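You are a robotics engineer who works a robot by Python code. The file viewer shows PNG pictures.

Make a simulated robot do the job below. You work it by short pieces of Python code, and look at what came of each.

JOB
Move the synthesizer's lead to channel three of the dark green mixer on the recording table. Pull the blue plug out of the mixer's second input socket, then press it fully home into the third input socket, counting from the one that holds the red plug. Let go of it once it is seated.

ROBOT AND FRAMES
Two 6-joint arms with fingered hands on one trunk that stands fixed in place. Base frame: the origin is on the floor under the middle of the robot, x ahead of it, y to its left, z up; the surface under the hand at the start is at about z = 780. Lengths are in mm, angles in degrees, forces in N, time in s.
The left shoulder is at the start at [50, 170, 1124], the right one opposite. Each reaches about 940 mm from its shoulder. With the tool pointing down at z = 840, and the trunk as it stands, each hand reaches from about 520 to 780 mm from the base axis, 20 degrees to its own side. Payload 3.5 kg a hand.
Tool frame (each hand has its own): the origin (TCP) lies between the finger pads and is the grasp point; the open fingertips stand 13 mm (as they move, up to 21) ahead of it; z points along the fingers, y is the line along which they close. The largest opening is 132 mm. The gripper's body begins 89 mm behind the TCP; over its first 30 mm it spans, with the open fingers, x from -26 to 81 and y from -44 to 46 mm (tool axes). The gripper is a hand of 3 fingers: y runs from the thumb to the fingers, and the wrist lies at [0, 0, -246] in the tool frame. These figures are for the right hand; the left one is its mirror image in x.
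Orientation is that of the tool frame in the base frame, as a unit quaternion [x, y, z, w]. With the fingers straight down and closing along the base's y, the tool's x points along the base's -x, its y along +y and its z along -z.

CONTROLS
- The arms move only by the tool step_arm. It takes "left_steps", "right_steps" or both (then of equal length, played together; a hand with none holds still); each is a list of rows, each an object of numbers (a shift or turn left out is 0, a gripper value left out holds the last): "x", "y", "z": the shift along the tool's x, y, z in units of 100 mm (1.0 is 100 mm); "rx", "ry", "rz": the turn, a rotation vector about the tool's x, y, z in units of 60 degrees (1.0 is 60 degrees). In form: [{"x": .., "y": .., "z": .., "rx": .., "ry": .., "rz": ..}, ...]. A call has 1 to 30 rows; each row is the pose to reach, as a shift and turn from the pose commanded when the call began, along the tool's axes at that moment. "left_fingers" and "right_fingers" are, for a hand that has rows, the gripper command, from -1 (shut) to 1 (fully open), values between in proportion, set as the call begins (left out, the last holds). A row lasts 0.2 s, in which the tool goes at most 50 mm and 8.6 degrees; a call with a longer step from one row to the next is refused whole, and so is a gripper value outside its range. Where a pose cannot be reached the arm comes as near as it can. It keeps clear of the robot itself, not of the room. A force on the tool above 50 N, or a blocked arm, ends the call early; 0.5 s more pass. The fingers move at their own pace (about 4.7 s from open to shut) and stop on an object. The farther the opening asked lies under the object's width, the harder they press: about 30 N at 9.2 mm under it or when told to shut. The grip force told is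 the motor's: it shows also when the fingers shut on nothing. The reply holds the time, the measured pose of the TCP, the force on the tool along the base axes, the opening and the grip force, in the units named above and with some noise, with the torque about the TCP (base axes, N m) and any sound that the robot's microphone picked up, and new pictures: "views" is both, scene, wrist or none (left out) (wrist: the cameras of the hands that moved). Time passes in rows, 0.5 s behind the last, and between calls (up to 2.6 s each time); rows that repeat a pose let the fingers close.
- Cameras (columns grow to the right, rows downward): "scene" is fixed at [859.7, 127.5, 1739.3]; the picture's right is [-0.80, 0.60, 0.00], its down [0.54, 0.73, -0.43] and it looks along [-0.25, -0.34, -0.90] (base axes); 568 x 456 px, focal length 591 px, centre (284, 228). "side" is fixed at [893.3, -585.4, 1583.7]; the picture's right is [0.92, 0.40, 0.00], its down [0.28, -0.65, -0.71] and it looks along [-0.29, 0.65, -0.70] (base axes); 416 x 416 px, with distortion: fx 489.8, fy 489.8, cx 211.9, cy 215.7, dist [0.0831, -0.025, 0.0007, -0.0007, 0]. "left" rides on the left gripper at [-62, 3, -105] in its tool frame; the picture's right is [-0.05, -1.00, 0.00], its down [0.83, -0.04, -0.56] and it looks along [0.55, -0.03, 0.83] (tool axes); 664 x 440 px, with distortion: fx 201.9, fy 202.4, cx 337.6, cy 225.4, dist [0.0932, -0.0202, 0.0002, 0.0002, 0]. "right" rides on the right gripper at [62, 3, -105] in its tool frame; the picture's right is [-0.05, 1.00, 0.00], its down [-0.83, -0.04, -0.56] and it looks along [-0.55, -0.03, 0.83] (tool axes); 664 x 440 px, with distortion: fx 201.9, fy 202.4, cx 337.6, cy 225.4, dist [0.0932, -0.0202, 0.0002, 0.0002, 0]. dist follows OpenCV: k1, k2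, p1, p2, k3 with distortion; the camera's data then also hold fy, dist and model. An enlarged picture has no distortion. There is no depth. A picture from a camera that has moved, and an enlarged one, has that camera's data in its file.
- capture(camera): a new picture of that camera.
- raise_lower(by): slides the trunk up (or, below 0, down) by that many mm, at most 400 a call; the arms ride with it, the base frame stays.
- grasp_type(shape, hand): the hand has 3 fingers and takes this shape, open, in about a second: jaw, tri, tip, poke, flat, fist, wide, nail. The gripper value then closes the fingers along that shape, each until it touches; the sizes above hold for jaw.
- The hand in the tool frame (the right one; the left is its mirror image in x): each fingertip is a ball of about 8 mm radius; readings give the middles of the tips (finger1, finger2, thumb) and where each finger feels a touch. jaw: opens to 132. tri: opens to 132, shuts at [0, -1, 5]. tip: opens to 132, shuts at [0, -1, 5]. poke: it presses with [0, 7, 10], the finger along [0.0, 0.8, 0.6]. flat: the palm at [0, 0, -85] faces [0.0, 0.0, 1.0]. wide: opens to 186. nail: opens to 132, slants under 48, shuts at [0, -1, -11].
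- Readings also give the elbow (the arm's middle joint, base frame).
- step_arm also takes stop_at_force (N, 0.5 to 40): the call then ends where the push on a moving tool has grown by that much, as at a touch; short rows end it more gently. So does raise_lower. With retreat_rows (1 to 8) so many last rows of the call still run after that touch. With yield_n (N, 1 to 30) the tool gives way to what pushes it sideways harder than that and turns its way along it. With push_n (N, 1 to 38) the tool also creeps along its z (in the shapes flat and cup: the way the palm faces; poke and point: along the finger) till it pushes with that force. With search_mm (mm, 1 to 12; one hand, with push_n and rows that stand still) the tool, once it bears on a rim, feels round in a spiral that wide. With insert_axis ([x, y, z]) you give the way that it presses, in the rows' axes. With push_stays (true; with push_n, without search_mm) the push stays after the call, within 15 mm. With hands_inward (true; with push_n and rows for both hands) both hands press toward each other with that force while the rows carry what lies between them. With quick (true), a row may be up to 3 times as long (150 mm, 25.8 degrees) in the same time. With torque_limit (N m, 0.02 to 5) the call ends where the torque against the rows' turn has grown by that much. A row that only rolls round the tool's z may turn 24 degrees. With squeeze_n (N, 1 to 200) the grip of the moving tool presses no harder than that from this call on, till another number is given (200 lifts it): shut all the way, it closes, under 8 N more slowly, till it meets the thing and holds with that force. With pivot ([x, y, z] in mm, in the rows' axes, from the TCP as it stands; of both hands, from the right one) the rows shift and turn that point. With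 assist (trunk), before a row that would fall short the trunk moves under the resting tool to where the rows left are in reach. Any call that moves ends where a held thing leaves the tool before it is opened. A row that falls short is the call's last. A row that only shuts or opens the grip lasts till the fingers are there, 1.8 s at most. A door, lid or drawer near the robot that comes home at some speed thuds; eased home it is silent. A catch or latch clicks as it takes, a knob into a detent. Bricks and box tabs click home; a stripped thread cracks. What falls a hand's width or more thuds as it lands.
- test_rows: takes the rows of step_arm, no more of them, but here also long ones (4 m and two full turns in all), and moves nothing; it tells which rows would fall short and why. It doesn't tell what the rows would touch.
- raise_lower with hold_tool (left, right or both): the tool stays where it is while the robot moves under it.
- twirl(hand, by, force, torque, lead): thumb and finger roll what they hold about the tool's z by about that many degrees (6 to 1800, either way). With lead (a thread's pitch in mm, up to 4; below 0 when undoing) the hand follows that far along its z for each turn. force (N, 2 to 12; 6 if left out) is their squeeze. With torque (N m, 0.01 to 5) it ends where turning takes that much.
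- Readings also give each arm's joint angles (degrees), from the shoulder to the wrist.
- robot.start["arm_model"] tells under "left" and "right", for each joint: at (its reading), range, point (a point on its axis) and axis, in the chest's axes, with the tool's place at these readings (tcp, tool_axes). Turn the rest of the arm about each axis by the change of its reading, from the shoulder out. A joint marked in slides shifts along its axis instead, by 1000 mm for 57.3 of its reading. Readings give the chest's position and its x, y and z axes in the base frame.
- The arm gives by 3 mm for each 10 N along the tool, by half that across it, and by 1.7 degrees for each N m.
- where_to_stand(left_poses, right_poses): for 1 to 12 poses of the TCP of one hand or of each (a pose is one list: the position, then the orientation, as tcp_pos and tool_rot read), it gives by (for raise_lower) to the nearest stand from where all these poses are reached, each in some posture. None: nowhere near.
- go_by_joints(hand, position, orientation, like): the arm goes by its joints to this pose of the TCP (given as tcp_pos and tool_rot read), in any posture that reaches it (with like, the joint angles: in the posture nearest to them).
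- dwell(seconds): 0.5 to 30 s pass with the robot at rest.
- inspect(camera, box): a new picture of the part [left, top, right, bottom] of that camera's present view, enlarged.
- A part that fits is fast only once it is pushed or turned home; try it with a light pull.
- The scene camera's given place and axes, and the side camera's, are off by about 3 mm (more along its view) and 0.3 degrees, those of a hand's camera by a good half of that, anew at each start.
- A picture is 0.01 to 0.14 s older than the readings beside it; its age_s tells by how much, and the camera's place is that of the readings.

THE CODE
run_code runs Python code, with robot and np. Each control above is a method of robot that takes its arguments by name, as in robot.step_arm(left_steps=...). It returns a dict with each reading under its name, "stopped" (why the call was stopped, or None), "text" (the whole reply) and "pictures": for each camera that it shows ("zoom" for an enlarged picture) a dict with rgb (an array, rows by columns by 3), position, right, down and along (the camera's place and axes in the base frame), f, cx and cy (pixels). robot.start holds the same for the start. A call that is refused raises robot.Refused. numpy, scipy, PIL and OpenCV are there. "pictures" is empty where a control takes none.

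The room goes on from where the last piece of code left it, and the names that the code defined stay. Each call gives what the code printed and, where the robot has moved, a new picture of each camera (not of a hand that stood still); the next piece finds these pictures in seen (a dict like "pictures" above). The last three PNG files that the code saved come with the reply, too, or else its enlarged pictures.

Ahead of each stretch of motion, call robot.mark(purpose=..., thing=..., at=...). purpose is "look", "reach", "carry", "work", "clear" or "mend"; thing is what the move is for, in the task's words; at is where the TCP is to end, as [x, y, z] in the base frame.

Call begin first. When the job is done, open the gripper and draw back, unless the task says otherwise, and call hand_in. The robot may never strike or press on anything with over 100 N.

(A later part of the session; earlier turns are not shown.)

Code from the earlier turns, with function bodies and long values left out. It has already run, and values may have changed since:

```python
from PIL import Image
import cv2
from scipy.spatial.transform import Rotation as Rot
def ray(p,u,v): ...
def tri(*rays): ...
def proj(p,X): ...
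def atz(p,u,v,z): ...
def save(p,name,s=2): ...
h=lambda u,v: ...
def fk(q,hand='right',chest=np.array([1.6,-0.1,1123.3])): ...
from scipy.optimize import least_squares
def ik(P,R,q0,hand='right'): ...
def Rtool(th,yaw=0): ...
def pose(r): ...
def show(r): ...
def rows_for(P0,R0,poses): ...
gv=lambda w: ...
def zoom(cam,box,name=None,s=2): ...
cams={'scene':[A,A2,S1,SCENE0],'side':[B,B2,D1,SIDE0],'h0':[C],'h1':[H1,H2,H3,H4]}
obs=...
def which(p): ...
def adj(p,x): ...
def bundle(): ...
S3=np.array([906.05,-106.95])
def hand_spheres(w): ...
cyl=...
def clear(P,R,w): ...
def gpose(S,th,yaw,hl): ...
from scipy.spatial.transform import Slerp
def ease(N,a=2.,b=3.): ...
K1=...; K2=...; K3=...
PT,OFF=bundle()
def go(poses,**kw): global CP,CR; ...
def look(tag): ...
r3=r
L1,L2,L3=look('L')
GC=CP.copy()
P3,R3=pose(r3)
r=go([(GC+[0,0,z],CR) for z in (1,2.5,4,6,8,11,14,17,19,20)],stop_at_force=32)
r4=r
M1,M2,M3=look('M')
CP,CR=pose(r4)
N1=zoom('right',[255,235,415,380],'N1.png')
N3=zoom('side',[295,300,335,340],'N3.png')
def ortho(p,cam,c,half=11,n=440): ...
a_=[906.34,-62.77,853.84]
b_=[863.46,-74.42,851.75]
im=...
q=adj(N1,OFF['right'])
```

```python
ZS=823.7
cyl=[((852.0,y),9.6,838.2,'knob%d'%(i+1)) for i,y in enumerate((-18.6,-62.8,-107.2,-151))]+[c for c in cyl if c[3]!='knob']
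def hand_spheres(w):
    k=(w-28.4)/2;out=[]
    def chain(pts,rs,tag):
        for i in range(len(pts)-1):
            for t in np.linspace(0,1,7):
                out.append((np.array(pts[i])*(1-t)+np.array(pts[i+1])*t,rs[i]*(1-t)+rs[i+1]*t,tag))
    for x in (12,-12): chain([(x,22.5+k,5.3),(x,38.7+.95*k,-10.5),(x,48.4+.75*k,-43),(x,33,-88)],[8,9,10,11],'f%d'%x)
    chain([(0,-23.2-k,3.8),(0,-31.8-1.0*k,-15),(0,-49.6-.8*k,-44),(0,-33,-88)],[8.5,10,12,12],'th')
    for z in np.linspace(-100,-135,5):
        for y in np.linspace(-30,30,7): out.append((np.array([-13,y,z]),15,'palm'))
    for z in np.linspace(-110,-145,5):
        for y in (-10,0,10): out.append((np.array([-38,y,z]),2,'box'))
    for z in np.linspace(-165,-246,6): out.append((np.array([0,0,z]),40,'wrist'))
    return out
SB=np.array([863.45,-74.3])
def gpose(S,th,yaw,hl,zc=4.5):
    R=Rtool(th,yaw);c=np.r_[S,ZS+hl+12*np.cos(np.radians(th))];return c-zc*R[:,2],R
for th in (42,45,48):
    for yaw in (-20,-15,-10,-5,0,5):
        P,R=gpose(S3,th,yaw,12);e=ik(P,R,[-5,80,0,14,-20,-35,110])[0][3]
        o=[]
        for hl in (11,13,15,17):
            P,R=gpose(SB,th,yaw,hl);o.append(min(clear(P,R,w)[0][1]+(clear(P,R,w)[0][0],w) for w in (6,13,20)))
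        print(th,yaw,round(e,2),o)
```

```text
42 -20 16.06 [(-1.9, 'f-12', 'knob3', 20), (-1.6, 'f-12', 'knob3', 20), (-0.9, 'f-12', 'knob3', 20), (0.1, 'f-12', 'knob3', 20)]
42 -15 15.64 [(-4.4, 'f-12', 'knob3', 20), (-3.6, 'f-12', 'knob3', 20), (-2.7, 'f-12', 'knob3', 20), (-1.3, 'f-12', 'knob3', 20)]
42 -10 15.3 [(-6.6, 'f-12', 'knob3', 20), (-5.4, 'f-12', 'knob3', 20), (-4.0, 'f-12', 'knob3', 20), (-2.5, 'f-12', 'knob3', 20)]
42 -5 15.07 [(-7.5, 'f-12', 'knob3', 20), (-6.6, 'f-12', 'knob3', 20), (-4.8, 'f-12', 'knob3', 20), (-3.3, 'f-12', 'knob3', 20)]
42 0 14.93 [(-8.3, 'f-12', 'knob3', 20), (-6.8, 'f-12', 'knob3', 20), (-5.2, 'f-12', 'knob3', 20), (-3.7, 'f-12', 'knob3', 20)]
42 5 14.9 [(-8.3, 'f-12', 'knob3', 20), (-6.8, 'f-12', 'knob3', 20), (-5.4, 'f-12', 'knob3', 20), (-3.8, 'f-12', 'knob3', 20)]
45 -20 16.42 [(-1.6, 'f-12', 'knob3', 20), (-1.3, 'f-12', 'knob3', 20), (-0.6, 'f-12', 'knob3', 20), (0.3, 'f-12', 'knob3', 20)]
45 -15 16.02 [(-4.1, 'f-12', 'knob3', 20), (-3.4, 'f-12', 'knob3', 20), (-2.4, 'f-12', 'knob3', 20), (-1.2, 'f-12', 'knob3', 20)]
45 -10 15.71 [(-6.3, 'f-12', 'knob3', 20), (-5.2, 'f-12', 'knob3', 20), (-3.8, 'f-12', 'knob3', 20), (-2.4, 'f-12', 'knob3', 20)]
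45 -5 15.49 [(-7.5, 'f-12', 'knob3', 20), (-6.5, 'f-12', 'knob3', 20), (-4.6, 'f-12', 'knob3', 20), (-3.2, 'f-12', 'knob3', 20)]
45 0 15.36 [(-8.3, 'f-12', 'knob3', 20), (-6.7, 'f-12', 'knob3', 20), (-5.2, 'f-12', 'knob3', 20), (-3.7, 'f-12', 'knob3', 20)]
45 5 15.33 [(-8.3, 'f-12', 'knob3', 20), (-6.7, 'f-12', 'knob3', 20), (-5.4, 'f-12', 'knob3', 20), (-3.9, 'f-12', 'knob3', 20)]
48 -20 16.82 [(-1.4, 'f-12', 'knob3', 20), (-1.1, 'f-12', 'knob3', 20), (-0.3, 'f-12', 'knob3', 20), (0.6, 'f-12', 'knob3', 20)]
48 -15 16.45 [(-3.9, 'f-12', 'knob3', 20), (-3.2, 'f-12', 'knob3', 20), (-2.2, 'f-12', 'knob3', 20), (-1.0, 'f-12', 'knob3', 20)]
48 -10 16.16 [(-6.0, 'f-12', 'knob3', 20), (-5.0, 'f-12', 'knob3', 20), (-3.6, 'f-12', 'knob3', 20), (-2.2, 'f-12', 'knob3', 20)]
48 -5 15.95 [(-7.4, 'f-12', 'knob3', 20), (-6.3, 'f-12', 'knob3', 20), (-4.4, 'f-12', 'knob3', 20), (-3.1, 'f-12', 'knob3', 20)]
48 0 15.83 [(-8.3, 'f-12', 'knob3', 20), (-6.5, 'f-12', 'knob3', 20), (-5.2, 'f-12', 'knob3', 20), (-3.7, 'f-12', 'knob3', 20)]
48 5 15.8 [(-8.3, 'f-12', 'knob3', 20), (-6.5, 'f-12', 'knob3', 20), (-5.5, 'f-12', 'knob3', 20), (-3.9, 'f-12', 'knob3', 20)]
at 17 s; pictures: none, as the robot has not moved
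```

```python
def HS(w):
    s=hand_spheres(w);return np.array([a[0] for a in s],float),np.array([a[1] for a in s]),[a[2] for a in s]
def mkc(cyl): return np.array([c[0] for c in cyl],float),np.array([c[1] for c in cyl]),np.array([c[2] for c in cyl]),[c[3] for c in cyl]
CY=mkc(cyl);HSC={}
def clr(P,R,w,CY=CY):
    w=round(w)
    if w not in HSC: HSC[w]=HS(w)
    c,rad,tag=HSC[w];X=P+c@R.T
    d=np.hypot(np.maximum(np.linalg.norm(X[:,None,:2]-CY[0][None],axis=2)-CY[1],0),np.maximum(X[:,2:3]-CY[2],0))-rad[:,None]
    i,j=np.unravel_index(d.argmin(),d.shape);return round(float(d[i,j]),1),tag[i],CY[3][j]
def Rt(th,yaw,roll): return Rtool(th,yaw)@Rot.from_euler('z',roll,degrees=True).as_matrix()
def vgrip(th,roll,Rc=14.5):
    R=Rt(th,0,roll)
    def tips(w): k=(w-28.4)/2;return np.array([(12,22.5+k,5.2),(-12,22.5+k,5.2),(0,-23.2-k,3.8)])@R.T
    s=least_squares(lambda x:np.linalg.norm(tips(x[2])[:,:2]-x[:2],axis=1)-Rc,[3,0,10]).x
    T=tips(s[2]);n=T[:,:2]-s[:2];ang=np.sort(np.degrees(np.arctan2(n[:,1],n[:,0])));gaps=np.diff(np.r_[ang,ang[0]+360])
    return s,T[:,2],gaps.max()
res=[]
for th in (35,40,45,50,55):
  for roll in (-30,-20,-10,0,10,20,30):
    s,tz,gap=vgrip(th,roll)
    for yaw in range(-45,61,5):
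        R=Rt(th,yaw,roll);o=Rot.from_euler('z',yaw,degrees=True).apply([s[0],s[1],0])
        for z in np.arange(ZS+10-tz.min(),875,1.):
            P=np.r_[SB,z]-o
            if min(clr(P,R,w)[0] for w in (s[2]-3,s[2]+8))>=1.5: break
        wr=P-246*R[:,2];rr=np.linalg.norm(wr-[51.5,-169.8,1124])
        w3=wr+np.r_[S3-SB,2];r3_=np.linalg.norm(w3-[51.5,-169.8,1124])
        if rr<697: res.append((round(z+tz.max(),1),th,roll,yaw,round(gap),(z+tz).round(1).tolist(),round(rr),round(r3_)))
res.sort()
for x in res[:25]: print(x)
print()
for x in [x for x in res if x[-1]<697][:15]: print(x)
for th in (14,35,45): print(vgrip(th,0))
```

```text
(np.float64(855.3), 55, -10, -20, 141, [855.3, 841.7, 847.1], 697, 732)
(np.float64(855.4), 45, -10, -30, 152, [855.4, 838.7, 844.8], 693, 725)
(np.float64(855.5), 55, 0, -10, 140, [855.5, 841.7, 849.7], 685, 722)
(np.float64(855.7), 45, 0, 45, 148, [855.7, 838.7, 848.2], 693, 737)
(np.float64(855.9), 50, -10, -25, 146, [855.9, 840.7, 846.5], 692, 726)
(np.float64(856.1), 50, 0, 40, 144, [856.1, 840.7, 849.5], 692, 736)
(np.float64(856.3), 55, -10, -15, 141, [856.3, 842.7, 848.1], 690, 727)
(np.float64(856.3), 55, 10, 0, 147, [856.3, 842.7, 853.1], 678, 716)
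(np.float64(856.5), 55, 0, 35, 140, [856.5, 842.7, 850.7], 697, 739)
(np.float64(856.6), 55, 20, 10, 151, [856.6, 843.7, 856.3], 676, 715)
(np.float64(856.9), 50, -10, -20, 146, [856.9, 841.7, 847.5], 684, 719)
(np.float64(857.1), 40, 0, 45, 152, [857.1, 838.7, 848.8], 686, 730)
(np.float64(857.3), 55, -10, -10, 141, [857.3, 843.7, 849.1], 685, 722)
(np.float64(857.3), 55, -10, -5, 141, [857.3, 843.7, 849.1], 681, 719)
(np.float64(857.3), 55, -10, 15, 141, [857.3, 843.7, 849.1], 679, 719)
(np.float64(857.3), 55, -10, 20, 141, [857.3, 843.7, 849.1], 682, 722)
(np.float64(857.3), 55, -10, 25, 141, [857.3, 843.7, 849.1], 686, 727)
(np.float64(857.3), 55, -10, 30, 141, [857.3, 843.7, 849.1], 691, 732)
(np.float64(857.3), 55, -10, 35, 141, [857.3, 843.7, 849.1], 697, 739)
(np.float64(857.3), 55, 10, -5, 147, [857.3, 843.7, 854.1], 680, 718)
(np.float64(857.3), 55, 10, 5, 147, [857.3, 843.7, 854.1], 676, 715)
(np.float64(857.4), 35, 0, 50, 156, [857.4, 837.7, 848.3], 695, 740)
(np.float64(857.5), 55, 0, -15, 140, [857.5, 843.7, 851.7], 690, 726)
(np.float64(857.5), 55, 0, -5, 140, [857.5, 843.7, 851.7], 681, 718)
(np.float64(857.5), 55, 0, 30, 140, [857.5, 843.7, 851.7], 690, 732)

(np.float64(859.1), 40, 0, -20, 152, [859.1, 840.7, 850.8], 661, 695)
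(np.float64(859.4), 45, -10, 20, 152, [859.4, 842.7, 848.8], 654, 695)
(np.float64(859.4), 45, 10, -5, 160, [859.4, 842.7, 855.3], 651, 687)
(np.float64(859.6), 45, 20, 5, 169, [859.6, 843.7, 859.0], 645, 683)
(np.float64(860.4), 45, -10, 15, 152, [860.4, 843.7, 849.8], 650, 691)
(np.float64(860.4), 45, 10, -10, 160, [860.4, 843.7, 856.3], 655, 691)
(np.float64(860.6), 45, 20, 0, 169, [860.6, 844.7, 860.0], 646, 684)
(np.float64(860.7), 45, 0, -10, 148, [860.7, 843.7, 853.2], 657, 693)
(np.float64(860.8), 40, -10, 15, 159, [860.8, 842.7, 849.1], 639, 679)
(np.float64(860.8), 40, -10, 20, 159, [860.8, 842.7, 849.1], 643, 684)
(np.float64(860.8), 40, -10, 25, 159, [860.8, 842.7, 849.1], 649, 690)
(np.float64(861.1), 40, 0, -15, 152, [861.1, 842.7, 852.8], 653, 687)
(np.float64(861.4), 35, 0, -20, 156, [861.4, 841.7, 852.3], 653, 686)
(np.float64(861.4), 45, -10, -10, 152, [861.4, 844.7, 850.8], 658, 694)
(np.float64(861.4), 45, -10, -5, 152, [861.4, 844.7, 850.8], 653, 690)
(array([ 5.05,  0.24, 11.34]), array([ 10.39, -12.9 ,  -0.92]), np.float64(173.82625384198457))
(array([ 4.26, -0.5 ,  9.92]), array([  6.85, -12.81,  -2.18]), np.float64(156.19751813785302))
(array([ 3.68, -1.  ,  8.92]), array([  4.81, -12.16,  -2.69]), np.float64(148.09822210255766))
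at 17 s; pictures: none, as the robot has not moved
```

```python
TH,YW,RL=45,17,-6
s,tz,gap=vgrip(TH,RL,np.array([13.6,14.5,14.5]));print(s,tz,gap)
R5=Rt(TH,YW,RL);o=Rot.from_euler('z',YW,degrees=True).apply([s[0],s[1],0])
for z in (854,855,856,857,858):
    P=np.r_[SB,z]-o;print(z,z+tz,[clr(P,R5,w) for w in (4,9,14,20)])
G5=np.r_[SB,857]-o
CYB=mkc(cyl+[(SB,6.6,864,'blue')])
sl=Slerp([0,1],Rot.from_matrix([CR,R5]))
poses=[]
for t,u in zip(ease(13,5,4),np.r_[ease(11,2,3),1,1]):
    poses.append((CP+(G5-CP)*t+[0,0,3.5*np.sin(np.pi*t)],sl(min(u,1)).as_matrix()))
mc=99
for i,(P,R) in enumerate(poses):
    c=clr(P,R,min(20,4*(i+1)),CYB);mc=min(mc,c[0]);print(P,c)
t=robot.test_rows(right_steps=rows_for(CP,CR,poses+[(G5+np.r_[S3-SB,30],R5),(G5+np.r_[S3-SB,-6]+[2,0,0],R5)]))['text'];print(t)
if mc>2 and 'every row is in reach' in t:
    robot.mark(purpose='mend',thing='blue plug',at=G5.tolist())
    r=go(poses,right_fingers=gv(20),stop_at_force=5);r5=r;print(G5)
    O1,O2,O3=zoom('right',[260,160,430,280],'O1.png'),zoom('scene',[160,360,235,435],'O2.png'),zoom('side',[275,290,345,360],'O3.png')
```

```text
[ 3.69 -1.27  8.34] [  5.68 -11.19  -3.66] 144.44284844885865
854 [859.68 842.81 850.34] [(2.1, 'f-12', 'knob3'), (1.4, 'f-12', 'knob3'), (0.8, 'f-12', 'knob3'), (0.1, 'f-12', 'knob3')]
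855 [860.68 843.81 851.34] [(2.9, 'f-12', 'knob3'), (2.3, 'f-12', 'knob3'), (1.6, 'f-12', 'knob3'), (0.9, 'f-12', 'knob3')]
856 [861.68 844.81 852.34] [(3.8, 'f-12', 'knob3'), (3.2, 'f-12', 'knob3'), (2.4, 'f-12', 'knob3'), (1.8, 'f-12', 'knob3')]
857 [862.68 845.81 853.34] [(4.7, 'f-12', 'knob3'), (4.0, 'f-12', 'knob3'), (3.3, 'f-12', 'knob3'), (2.7, 'f-12', 'knob3')]
858 [863.68 846.81 854.34] [(5.6, 'f-12', 'knob3'), (4.8, 'f-12', 'knob3'), (4.1, 'f-12', 'knob3'), (3.5, 'f-12', 'knob3')]
[901.5  -63.72 855.27] (9.1, 'th', 'blue')
[899.69 -64.17 855.82] (10.3, 'th', 'blue')
[896.99 -64.85 856.61] (11.2, 'th', 'blue')
[893.38 -65.75 857.57] (11.8, 'th', 'blue')
[888.87 -66.87 858.56] (11.9, 'th', 'blue')
[884.36 -67.99 859.24] (10.8, 'th', 'blue')
[879.85 -69.12 859.54] (9.7, 'th', 'blue')
[875.34 -70.24 859.47] (7.0, 'f-12', 'blue')
[870.83 -71.36 859.05] (4.8, 'f-12', 'blue')
[866.31 -72.48 858.35] (3.9, 'f-12', 'blue')
[862.93 -73.33 857.7 ] (4.1, 'f-12', 'blue')
[860.68 -73.89 857.24] (3.4, 'f-12', 'knob3')
[859.55 -74.17 857.  ] (2.7, 'f-12', 'knob3')
every row is in reach
right fingertips at the last pose, as now bent (base frame): [[916.0, -104.0, 857.0], [901.0, -112.0, 840.0], [905.0, -104.0, 851.0]]
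clock: 20.1
right_tcp_pos: [859.7, -73.9, 859.4]
right_tool_rot: [0.906, 0.183, 0.38, -0.037]
right_contact_force: [0.1, 0.3, -0.3]
right_wrist_torque: [0.0, -0.02, 0.01]
right_width: 21.8
right_finger_force: 0.1
right_shape: tip
right_fingertips: [[11.4, 17.7, 5.1], [-11.8, 18.5, 4.9], [0.7, -18.5, 3.8]]
right_joint angles: [-4.1, 82.0, 0.0, 13.2, 14.7, -38.8, 63.4]
right joints allow a turn about the tool's z of: [110.0, -230.0]
chest position: [1.7, 0.1, 1123.3] 
stopped: None
[859.55 -74.17 857.  ]
at 20 s; pictures: scene, right, side, O1.png, O2.png, O3.png
```

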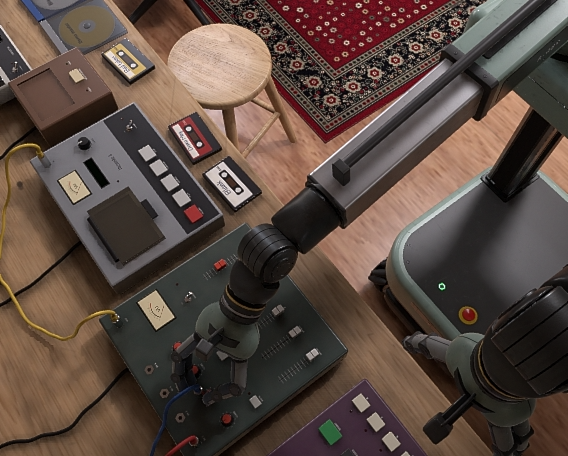

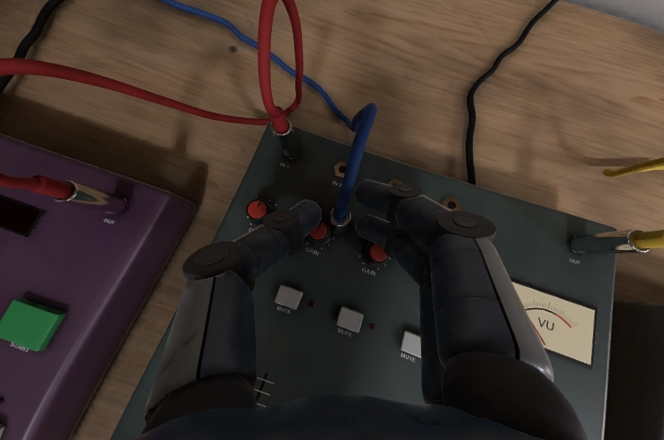

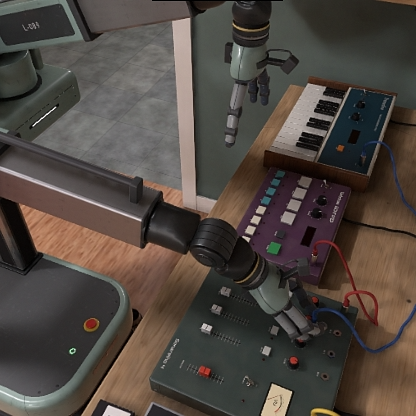

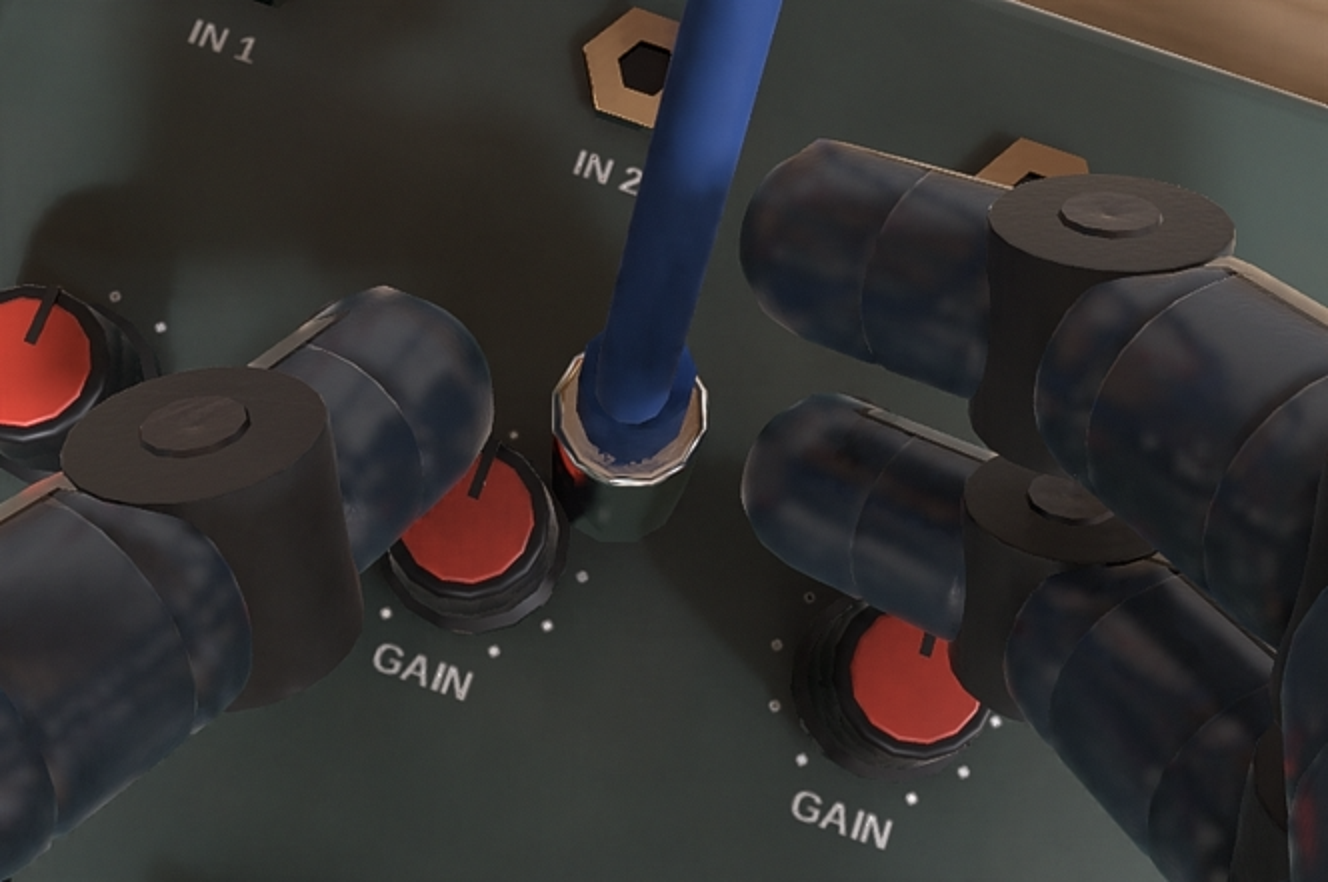

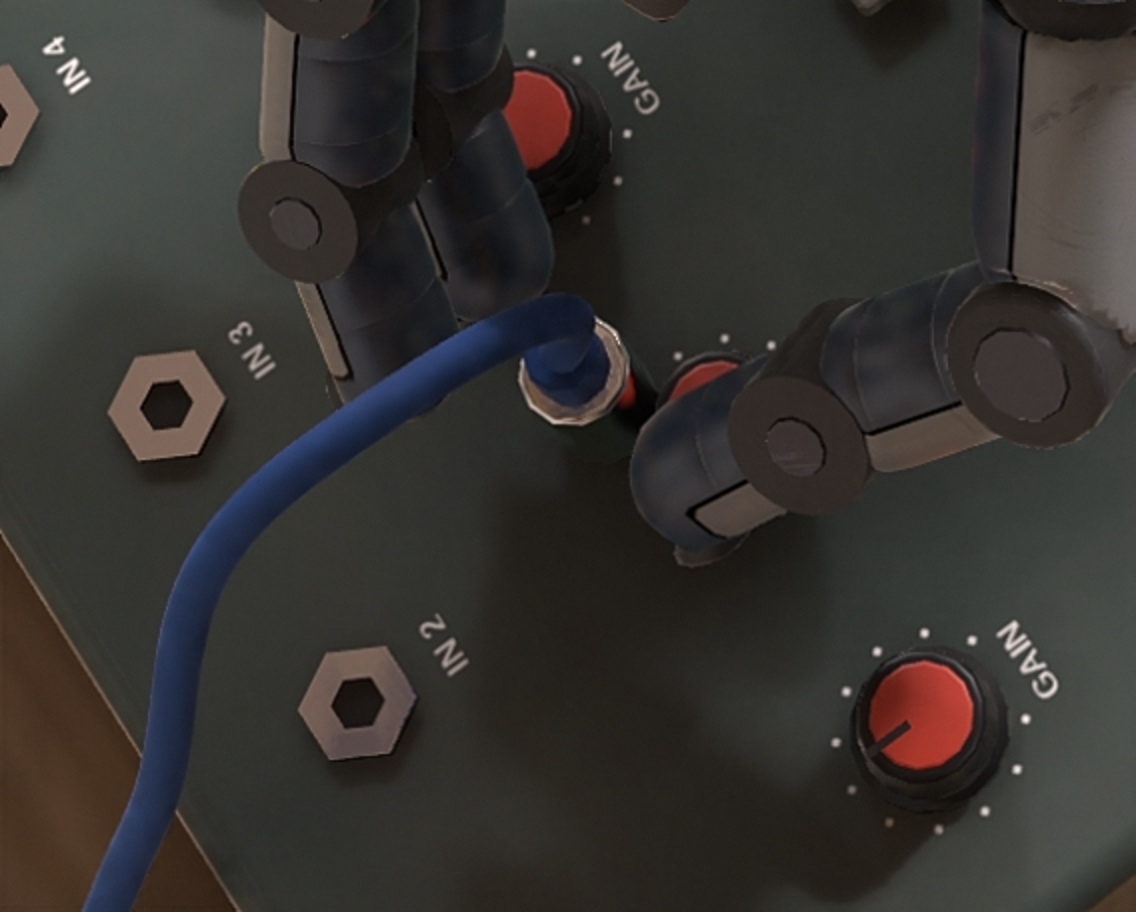

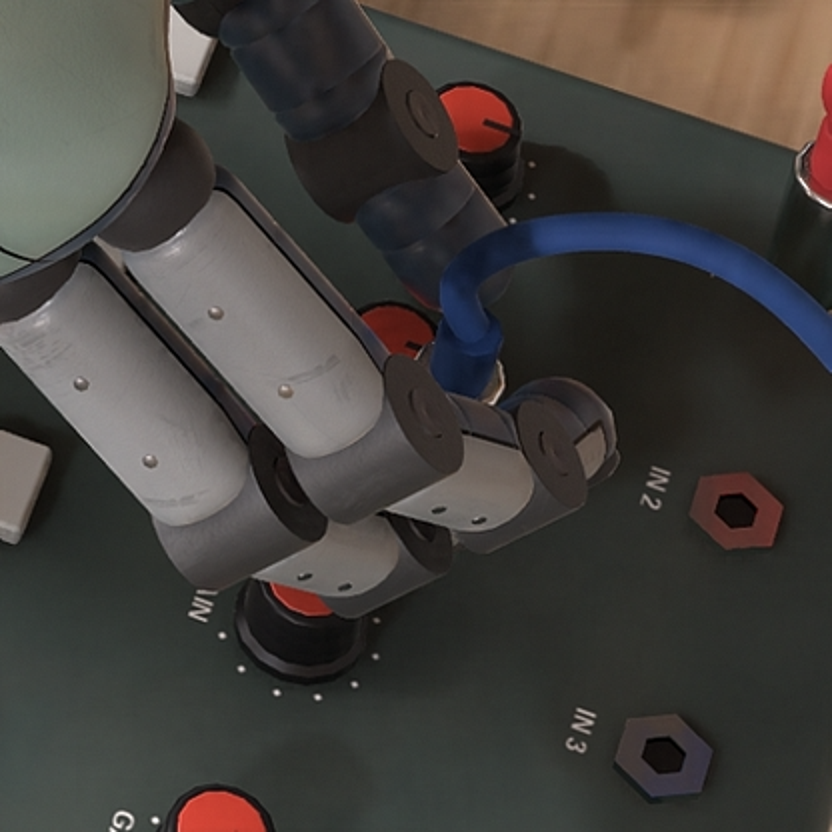

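```python
q=adj(O1,OFF['right'])
print([(2*proj(q,X)).round() for X in (PT['knob2'],PT['knob3'],[863.46,-74.42,851.75],[906.15,-62.8,825.6])])
robot.mark(purpose='mend',thing='blue plug',at=[859.6,-74.1,855.7])
r=go([(CP+[0,0,-2],CR),(CP+[0,0,-3.5],CR)],stop_at_force=4)
P,R=pose(r)
if not r['stopped'] and np.linalg.norm(P[:2]-G5[:2])<1.6 and 854<P[2]<857.3:
    r=go([(CP,CR)]*3,right_fingers=-1,squeeze_n=7)
r6=r
def look2(t): return zoom('right',[260,160,430,280],t+'1.png'),zoom('scene',[160,360,235,435],t+'2.png'),zoom('side',[275,290,345,360],t+'3.png')
Q1,Q2,Q3=look2('Q')
```

```text
[array([477., 513.]), array([931., 673.]), array([642., 406.]), array([655.,  67.])]
clock: 20.9
right_tcp_pos: [860.1, -74.0, 855.4]
right_tool_rot: [0.906, 0.183, 0.38, -0.038]
right_contact_force: [-0.9, -0.6, -0.9]
right_wrist_torque: [-0.02, -0.01, -0.03]
right_width: 21.8
right_finger_force: 0.0
right_shape: tip
right_fingertips: [[11.4, 17.7, 5.1], [-11.8, 18.5, 4.9], [0.7, -18.5, 3.8]]
right_joint angles: [-4.0, 81.7, 0.0, 13.3, 14.9, -38.5, 63.1]
right joints allow a turn about the tool's z of: [110.0, -230.0]
chest position: [1.8, 0.1, 1123.3] 
stopped: None
clock: 22.6
right_tcp_pos: [860.0, -74.0, 855.4]
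right_tool_rot: [0.906, 0.184, 0.38, -0.038]
right_contact_force: [-0.3, 1.3, 0.0]
right_mean force: [-0.13, -0.08, 0.33]
right_wrist_torque: [0.01, 0.01, 0.02]
right_width: 3.6
right_finger_force: 4.9
right_shape: tip
right_fingertips: [[12.1, 8.9, 4.8], [-12.3, 12.0, 7.0], [-0.1, -11.0, 4.3]]
right_touch: [[6.9, 5.1, 1.4], [-8.4, 7.3, 6.9], [-0.6, -4.0, 5.4]]
right_joint angles: [-4.0, 81.7, 0.0, 13.3, 14.8, -38.5, 63.1]
right joints allow a turn about the tool's z of: [110.0, -230.0]
chest position: [1.7, 0.2, 1123.3] 
stopped: None
at 23 s; pictures: scene, right, side, Q1.png, Q2.png, Q3.png
```

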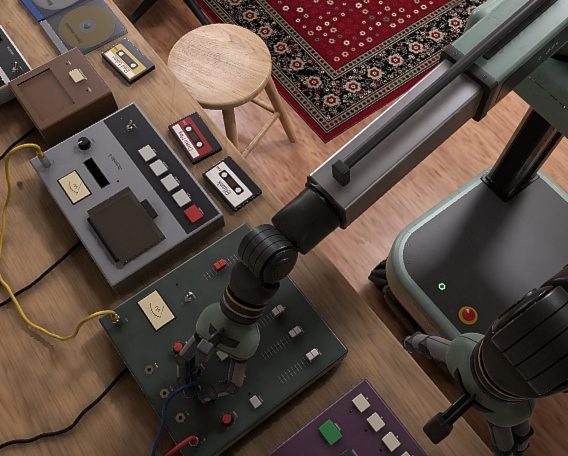

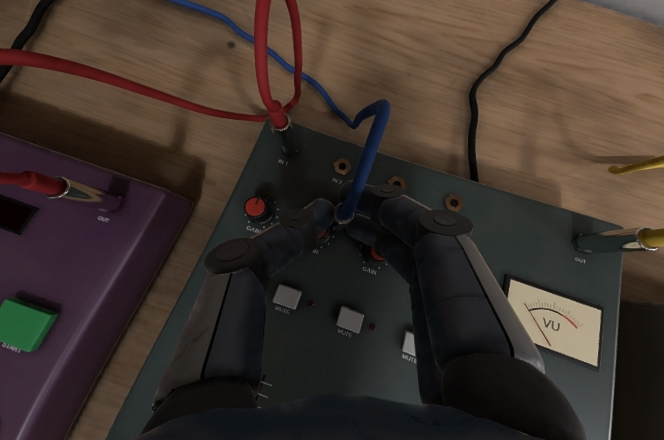

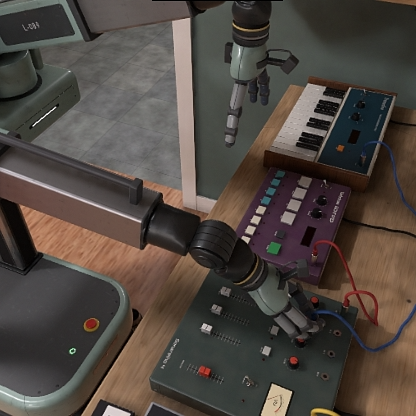

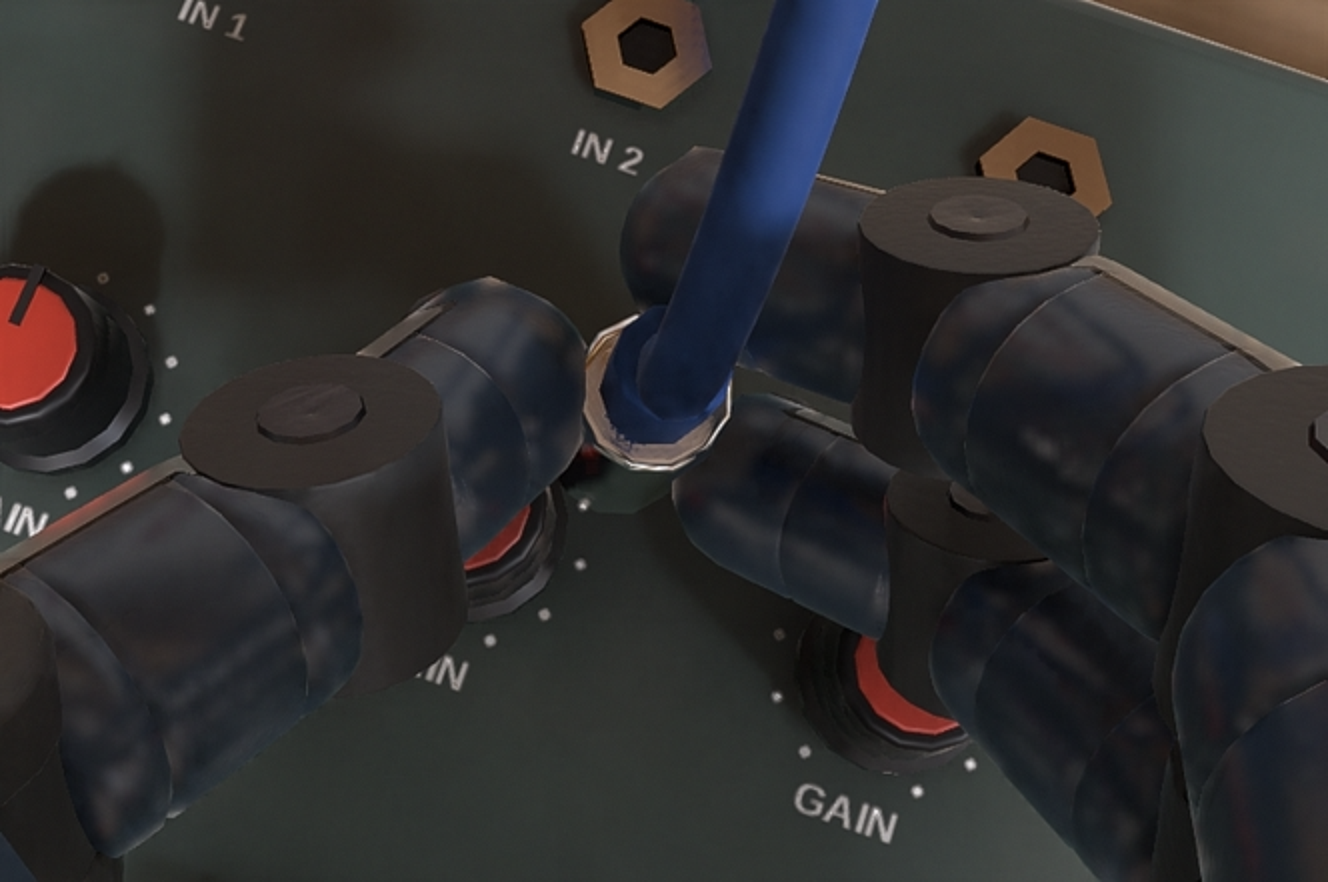

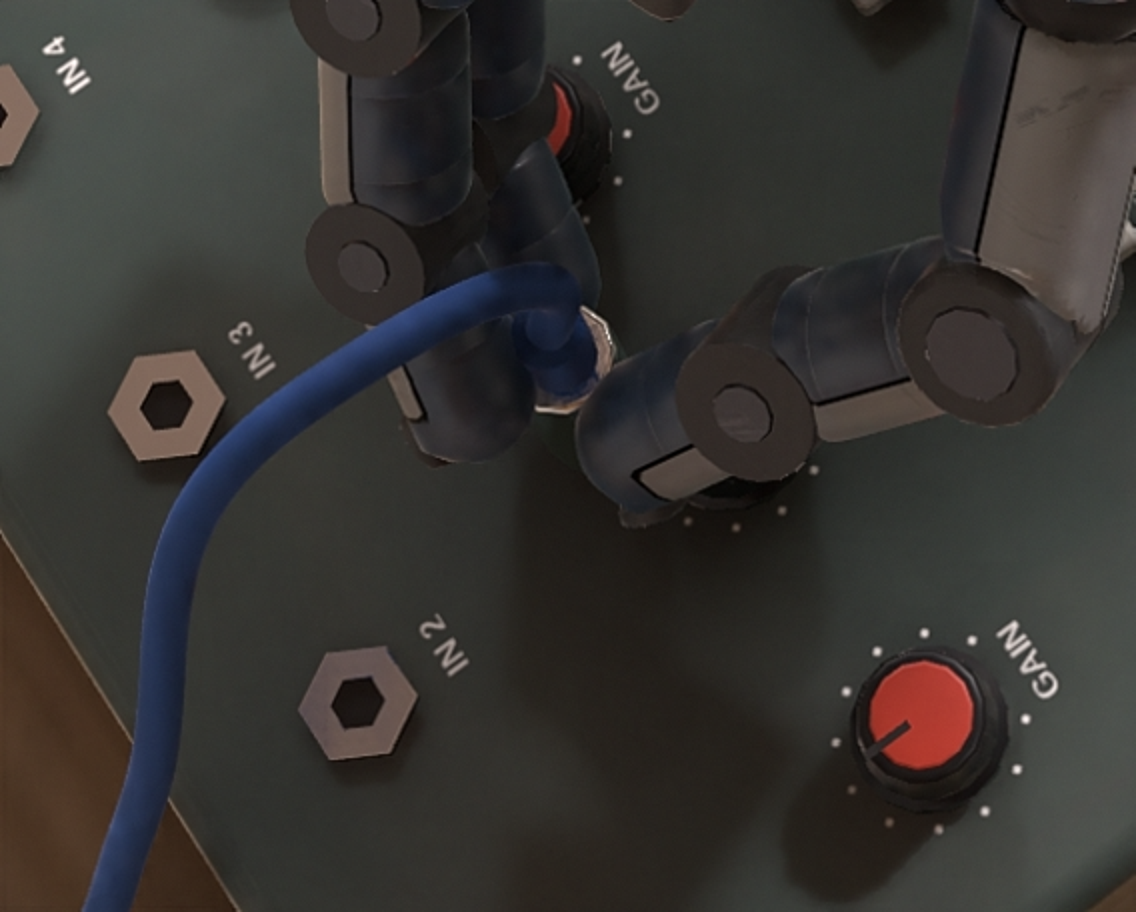

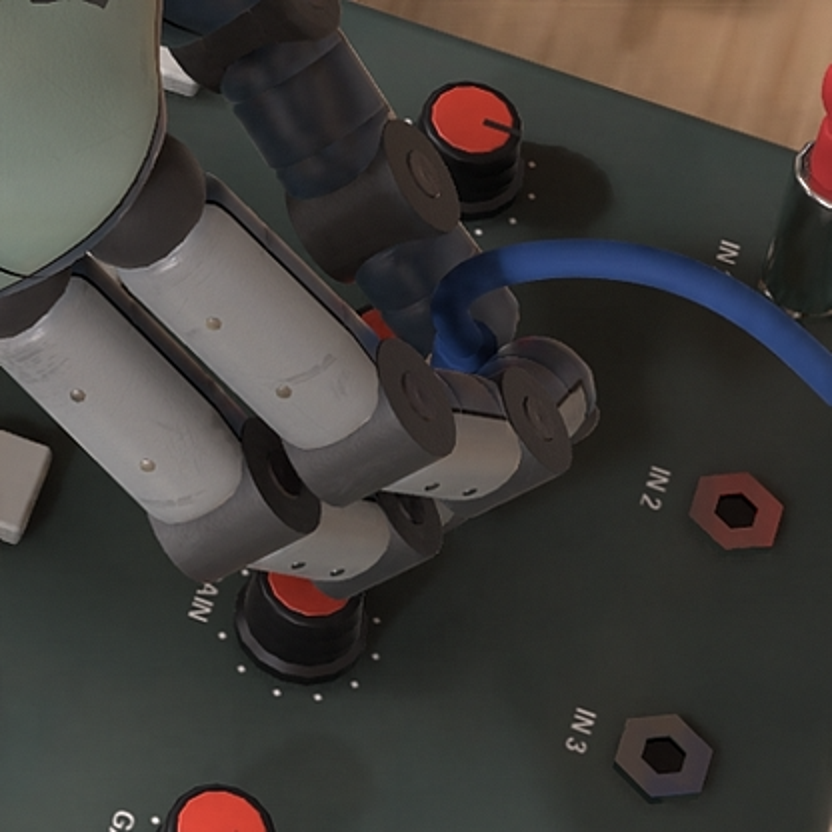

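```python
U1,U2,U3=look2('U')
for a1,a2 in ((Q1,U1),(Q2,U2),(Q3,U3)): print(np.abs(a1['rgb'].astype(int)-a2['rgb']).mean())
V1=zoom('right',[290,176,401,250],'V1.png')
Image.fromarray(np.hstack([Q1['rgb'][100:300,230:430],U1['rgb'][100:300,230:430]])).resize((1600,800),Image.BICUBIC).save('cmp.png')
```

```text
0.9088656212150188
0.8212680689399555
0.8506225345167653
at 23 s; pictures: U3.png, V1.png, cmp.png
```

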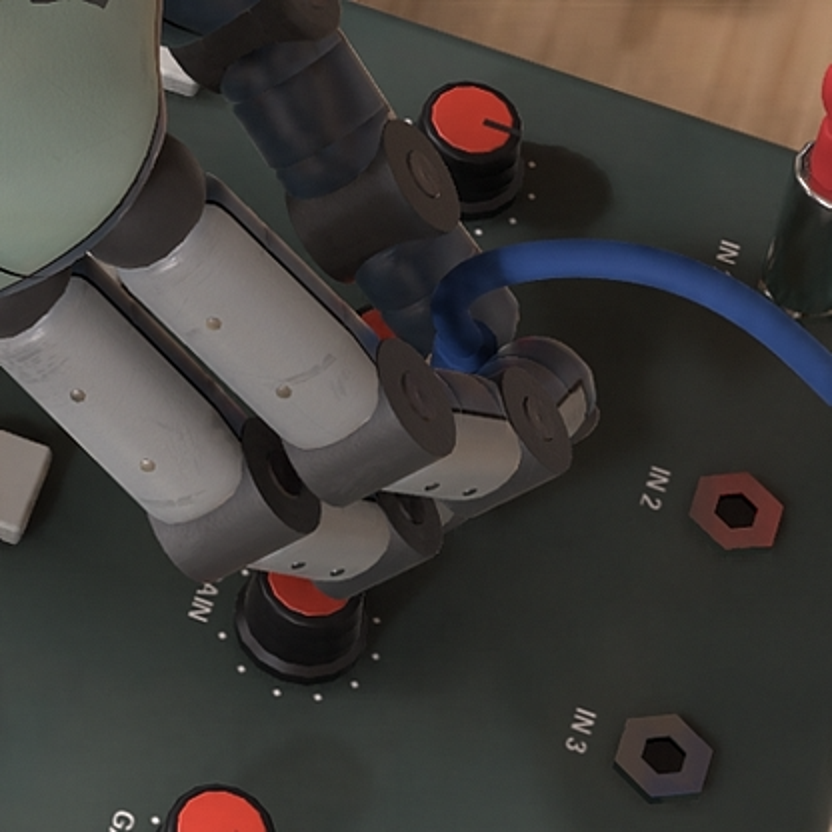

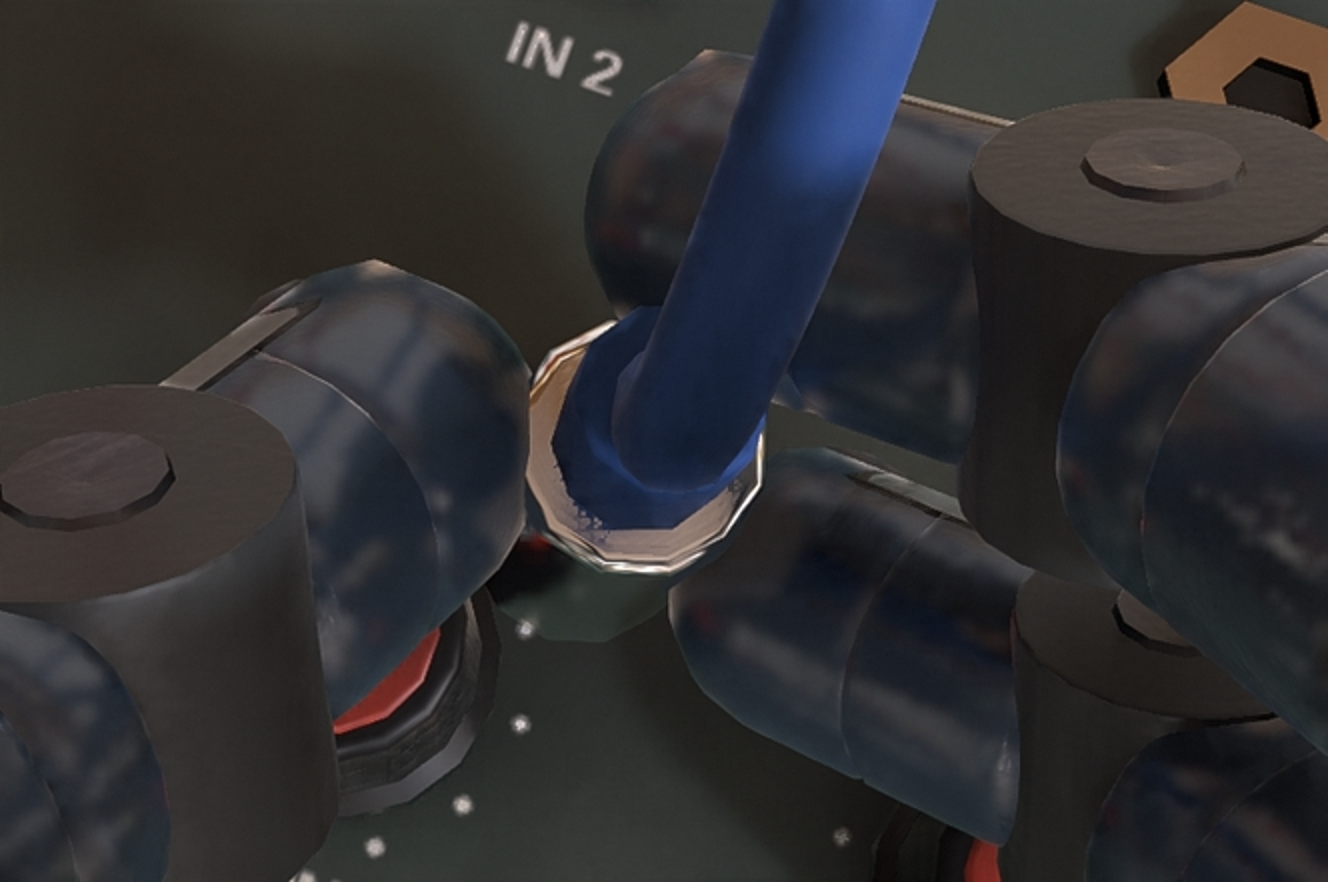

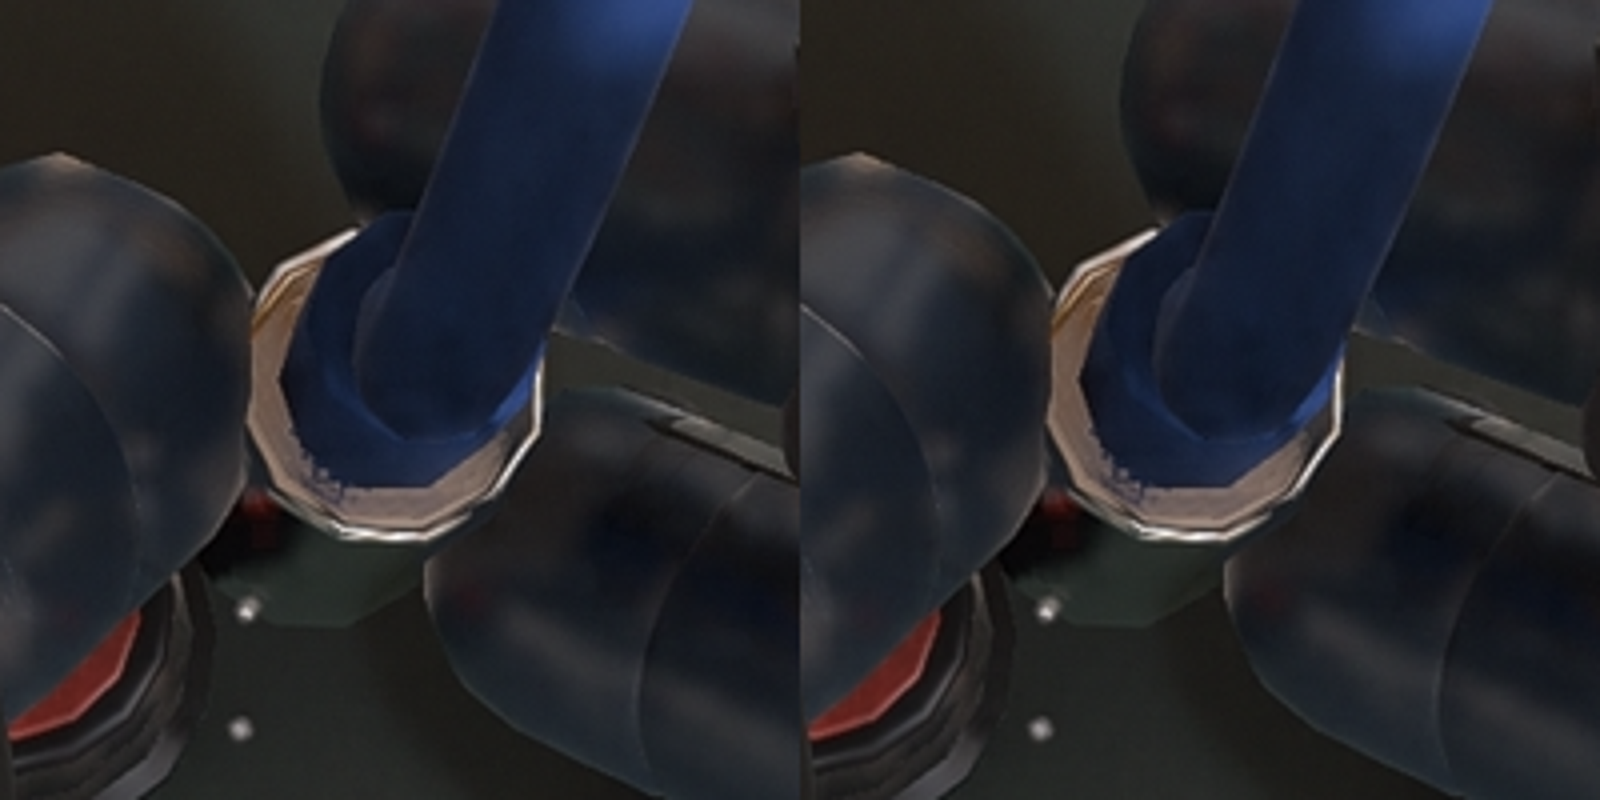

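```python
cams['h3']=[O1];cams['h4']=[Q1,V1];cams['scene']+=[O2,M2];cams['side']+=[O3,M3];cams['h5']=[N1]
obs['in2']=[(O2,358,703),(O3,737,510.5),(Q1,647,45),(N1,701,47)]
obs['in3']+=[(O2,166.5,405),(O3,663.5,755),(Q1,1046,178)]
obs['knob2']+=[(O1,467,517),(N1,444,464)];obs['knob3']+=[(O1,918,676),(N1,995,697)]
obs['ringB']=[(M2,814,251),(M3,147,332),(O1,630,410),(N1,622,308)]
PT,OFF=bundle()
P6,R6=pose(r6)
q=adj(V1,OFF['right'])
ring=atz(q,*h(647,446),852.3);base=atz(q,*h(583,541),824.4)
ax=(ring-base)/np.linalg.norm(ring-base);print(ring,base,np.degrees(ax))
print('in2 by this cam',atz(adj(Q1,OFF['right']),*h(647,45),825.6),'ring by scene',atz(adj(Q2,OFF['scene']),*h(559,358),852.3))
q=adj(O1,OFF['right']);print('upright check',atz(q,*h(630,410),851.75),atz(q,*h(622,479),823.7))
```

```text
rms 0.5476626878254934
[[ 3.37 -4.2   6.66  0.01 -0.02  0.09]
 [ 1.56 -1.21 -2.85  0.14 -0.05  0.15]
 [ 0.9  -2.15  0.87 -0.09 -0.12  0.03]
 [-0.02  0.01  0.03 -0.   -0.03  0.05]
 [-0.24  0.05 -0.03 -0.03 -0.04 -0.05]
 [-0.03 -0.24 -0.03  0.05 -0.01  0.01]
 [ 0.4  -0.16 -0.02  0.04  0.07 -0.  ]
 [-0.11  0.21  0.06 -0.06 -0.04  0.  ]
 [ 0.15  0.06  0.01 -0.01  0.03 -0.  ]]
[ 0.15 -1.45  0.68 -0.98 -0.34  0.35]
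in4 [ 905.93 -150.81  825.76] [0.59 0.4  0.82] 
in3 [ 905.94 -106.87  826.11] [0.58 0.4  0.83] 
knob2 [851.81 -62.74 838.4 ] [0.53 0.42 0.87] 
knob3 [ 851.7  -106.99  838.36] [0.53 0.41 0.83] 
knob4 [ 851.8  -150.83  838.19] [0.55 0.41 0.84] 
knob1 [851.87 -18.57 838.02] [0.6  0.54 0.98] 
led1 [803.85 -30.61 825.7 ] [0.56 0.49 0.99] 
led2 [803.78 -74.64 825.33] [0.52 0.43 0.93] 
led3 [ 803.69 -118.77  824.83] [0.52 0.41 0.82] 
led4 [ 803.74 -162.66  824.63] [0.54 0.43 0.84] 
ledp [ 797.72 -242.71  824.64] [0.57 0.47 0.81] 
vu1 [ 865.08 -253.85  826.33] [0.64 0.46 0.83] 
vu2 [ 830.67 -253.71  825.99] [0.61 0.45 0.82] 
vu3 [ 830.92 -197.7   825.78] [0.56 0.43 0.81] 
vu4 [ 864.95 -197.23  826.27] [0.58 0.41 0.81] 
ring2 [906.13 -62.83 854.09] [0.59 0.43 0.77] 
ring1 [906.25 -18.5  854.02] [0.61 0.5  0.79] 
base2 [905.9  -62.66 825.27] [0.6  0.43 0.83] 
base1 [905.78 -18.56 825.15] [0.65 0.5  0.97] 
rel2 [905.83 -62.93 866.14] [0.62 0.46 0.78] 
tog [ 789.75 -210.73  841.7 ] [0.55 0.44 0.78] 
f1pip [ 821.51 -112.86  920.98] [0.53 0.45 0.8 ] [ 20.01  48.3  -43.33]
f1dip [ 848.76 -101.83  903.41] [0.55 0.44 0.79] [ 19.25  38.16 -10.63]
tpip [812.2  -15.25 913.92] [0.59 0.55 0.89] [ 11.21 -49.6  -44.94]
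tdip [837.05 -32.04 897.4 ] [0.58 0.5  0.86] [  9.53 -32.02 -15.6 ]
F1dip_b [ 910.71 -104.79  873.02] [0.6  0.42 0.76] [25.12 43.17 58.  ]
Tdip_b [877.33 -42.11 864.3 ] [0.57 0.49 0.8 ] [  1.74 -20.67  35.69]
Tpip_b [844.81 -36.34 872.64] [0.56 0.5  0.9 ] [ -7.77 -27.54   3.71]
in2 [905.97 -62.71 826.2 ] [0.59 0.44 0.86] 
ringB [863.33 -74.3  851.89] [0.54 0.43 0.84] 
[864.23 -76.69 852.3 ] [864.43 -74.28 824.4 ] [-0.41 -4.94 57.08]
in2 by this cam [906.78 -62.73 825.6 ] ring by scene [863.52 -76.57 852.3 ]
upright check [862.79 -73.73 851.75] [862.44 -74.34 823.7 ]
at 23 s; pictures: none, as the robot has not moved
```

```python
bT=R6.T@(np.array([863.9,-74.2,824.4])-P6)
Rn=Rot.from_rotvec([-5.3,0.5,0],degrees=True).as_matrix()@CR
b0=CP+CR@bT;b1=np.array([896.,-99.5,842.])
sl=Slerp([0,1],Rot.from_matrix([CR,Rn]));poses=[]
for t in ease(11,4,3):
    c=b0+[4,-2,19];bb=(1-t)**2*b0+2*t*(1-t)*c+t*t*b1;R=sl(np.clip((t-.25)/.75,0,1)).as_matrix()
    poses.append((bb-R@bT,R));print(bb,clr(*poses[-1],6))
robot.mark(purpose='carry',thing='blue plug',at=(np.array([905.95,-106.9,826])-Rn@bT).tolist())
r=go(poses);r7=r
def look3(t): return zoom('right',[280,160,420,260],t+'1.png'),zoom('scene',[135,360,210,425],t+'2.png'),zoom('side',[295,305,360,370],t+'3.png')
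X1,X2,X3=look3('X')
```

```text
[863.79 -74.57 823.61] (2.3, 'f-12', 'knob3')
[864.43 -74.95 825.72] (4.1, 'f-12', 'knob3')
[865.71 -75.8  828.64] (6.5, 'f-12', 'knob3')
[868.   -77.44 832.09] (9.6, 'f-12', 'knob3')
[870.97 -79.66 835.02] (12.4, 'f-12', 'knob3')
[874.62 -82.46 837.44] (15.3, 'f-12', 'knob3')
[878.95 -85.84 839.35] (18.3, 'f-12', 'knob3')
[883.96 -89.81 840.75] (21.9, 'f-12', 'knob3')
[889.64 -94.36 841.63] (26.1, 'f-12', 'knob3')
[893.8  -97.72 841.93] (29.5, 'f-12', 'knob3')
[896.  -99.5 842. ] (31.3, 'f-12', 'knob3')
clock: 25.1
right_tcp_pos: [894.1, -96.4, 873.6]
right_tool_rot: [0.907, 0.202, 0.368, 0.004]
right_contact_force: [0.4, -0.6, -1.5]
right_wrist_torque: [-0.02, 0.0, 0.02]
right_width: 3.3
right_finger_force: 4.4
right_shape: tip
right_fingertips: [[12.1, 8.9, 4.8], [-12.3, 12.0, 7.0], [-0.1, -11.0, 4.3]]
right_touch: [[7.1, 5.9, 1.3], [-7.9, 7.4, 6.5], [-1.3, -3.9, 4.8]]
right_joint angles: [-3.4, 84.1, 0.0, 15.0, 8.8, -41.5, 63.9]
right joints allow a turn about the tool's z of: [100.0, -230.0]
chest position: [1.9, 0.1, 1123.3] 
stopped: None
at 25 s; pictures: scene, right, side, X1.png, X2.png, X3.png
```

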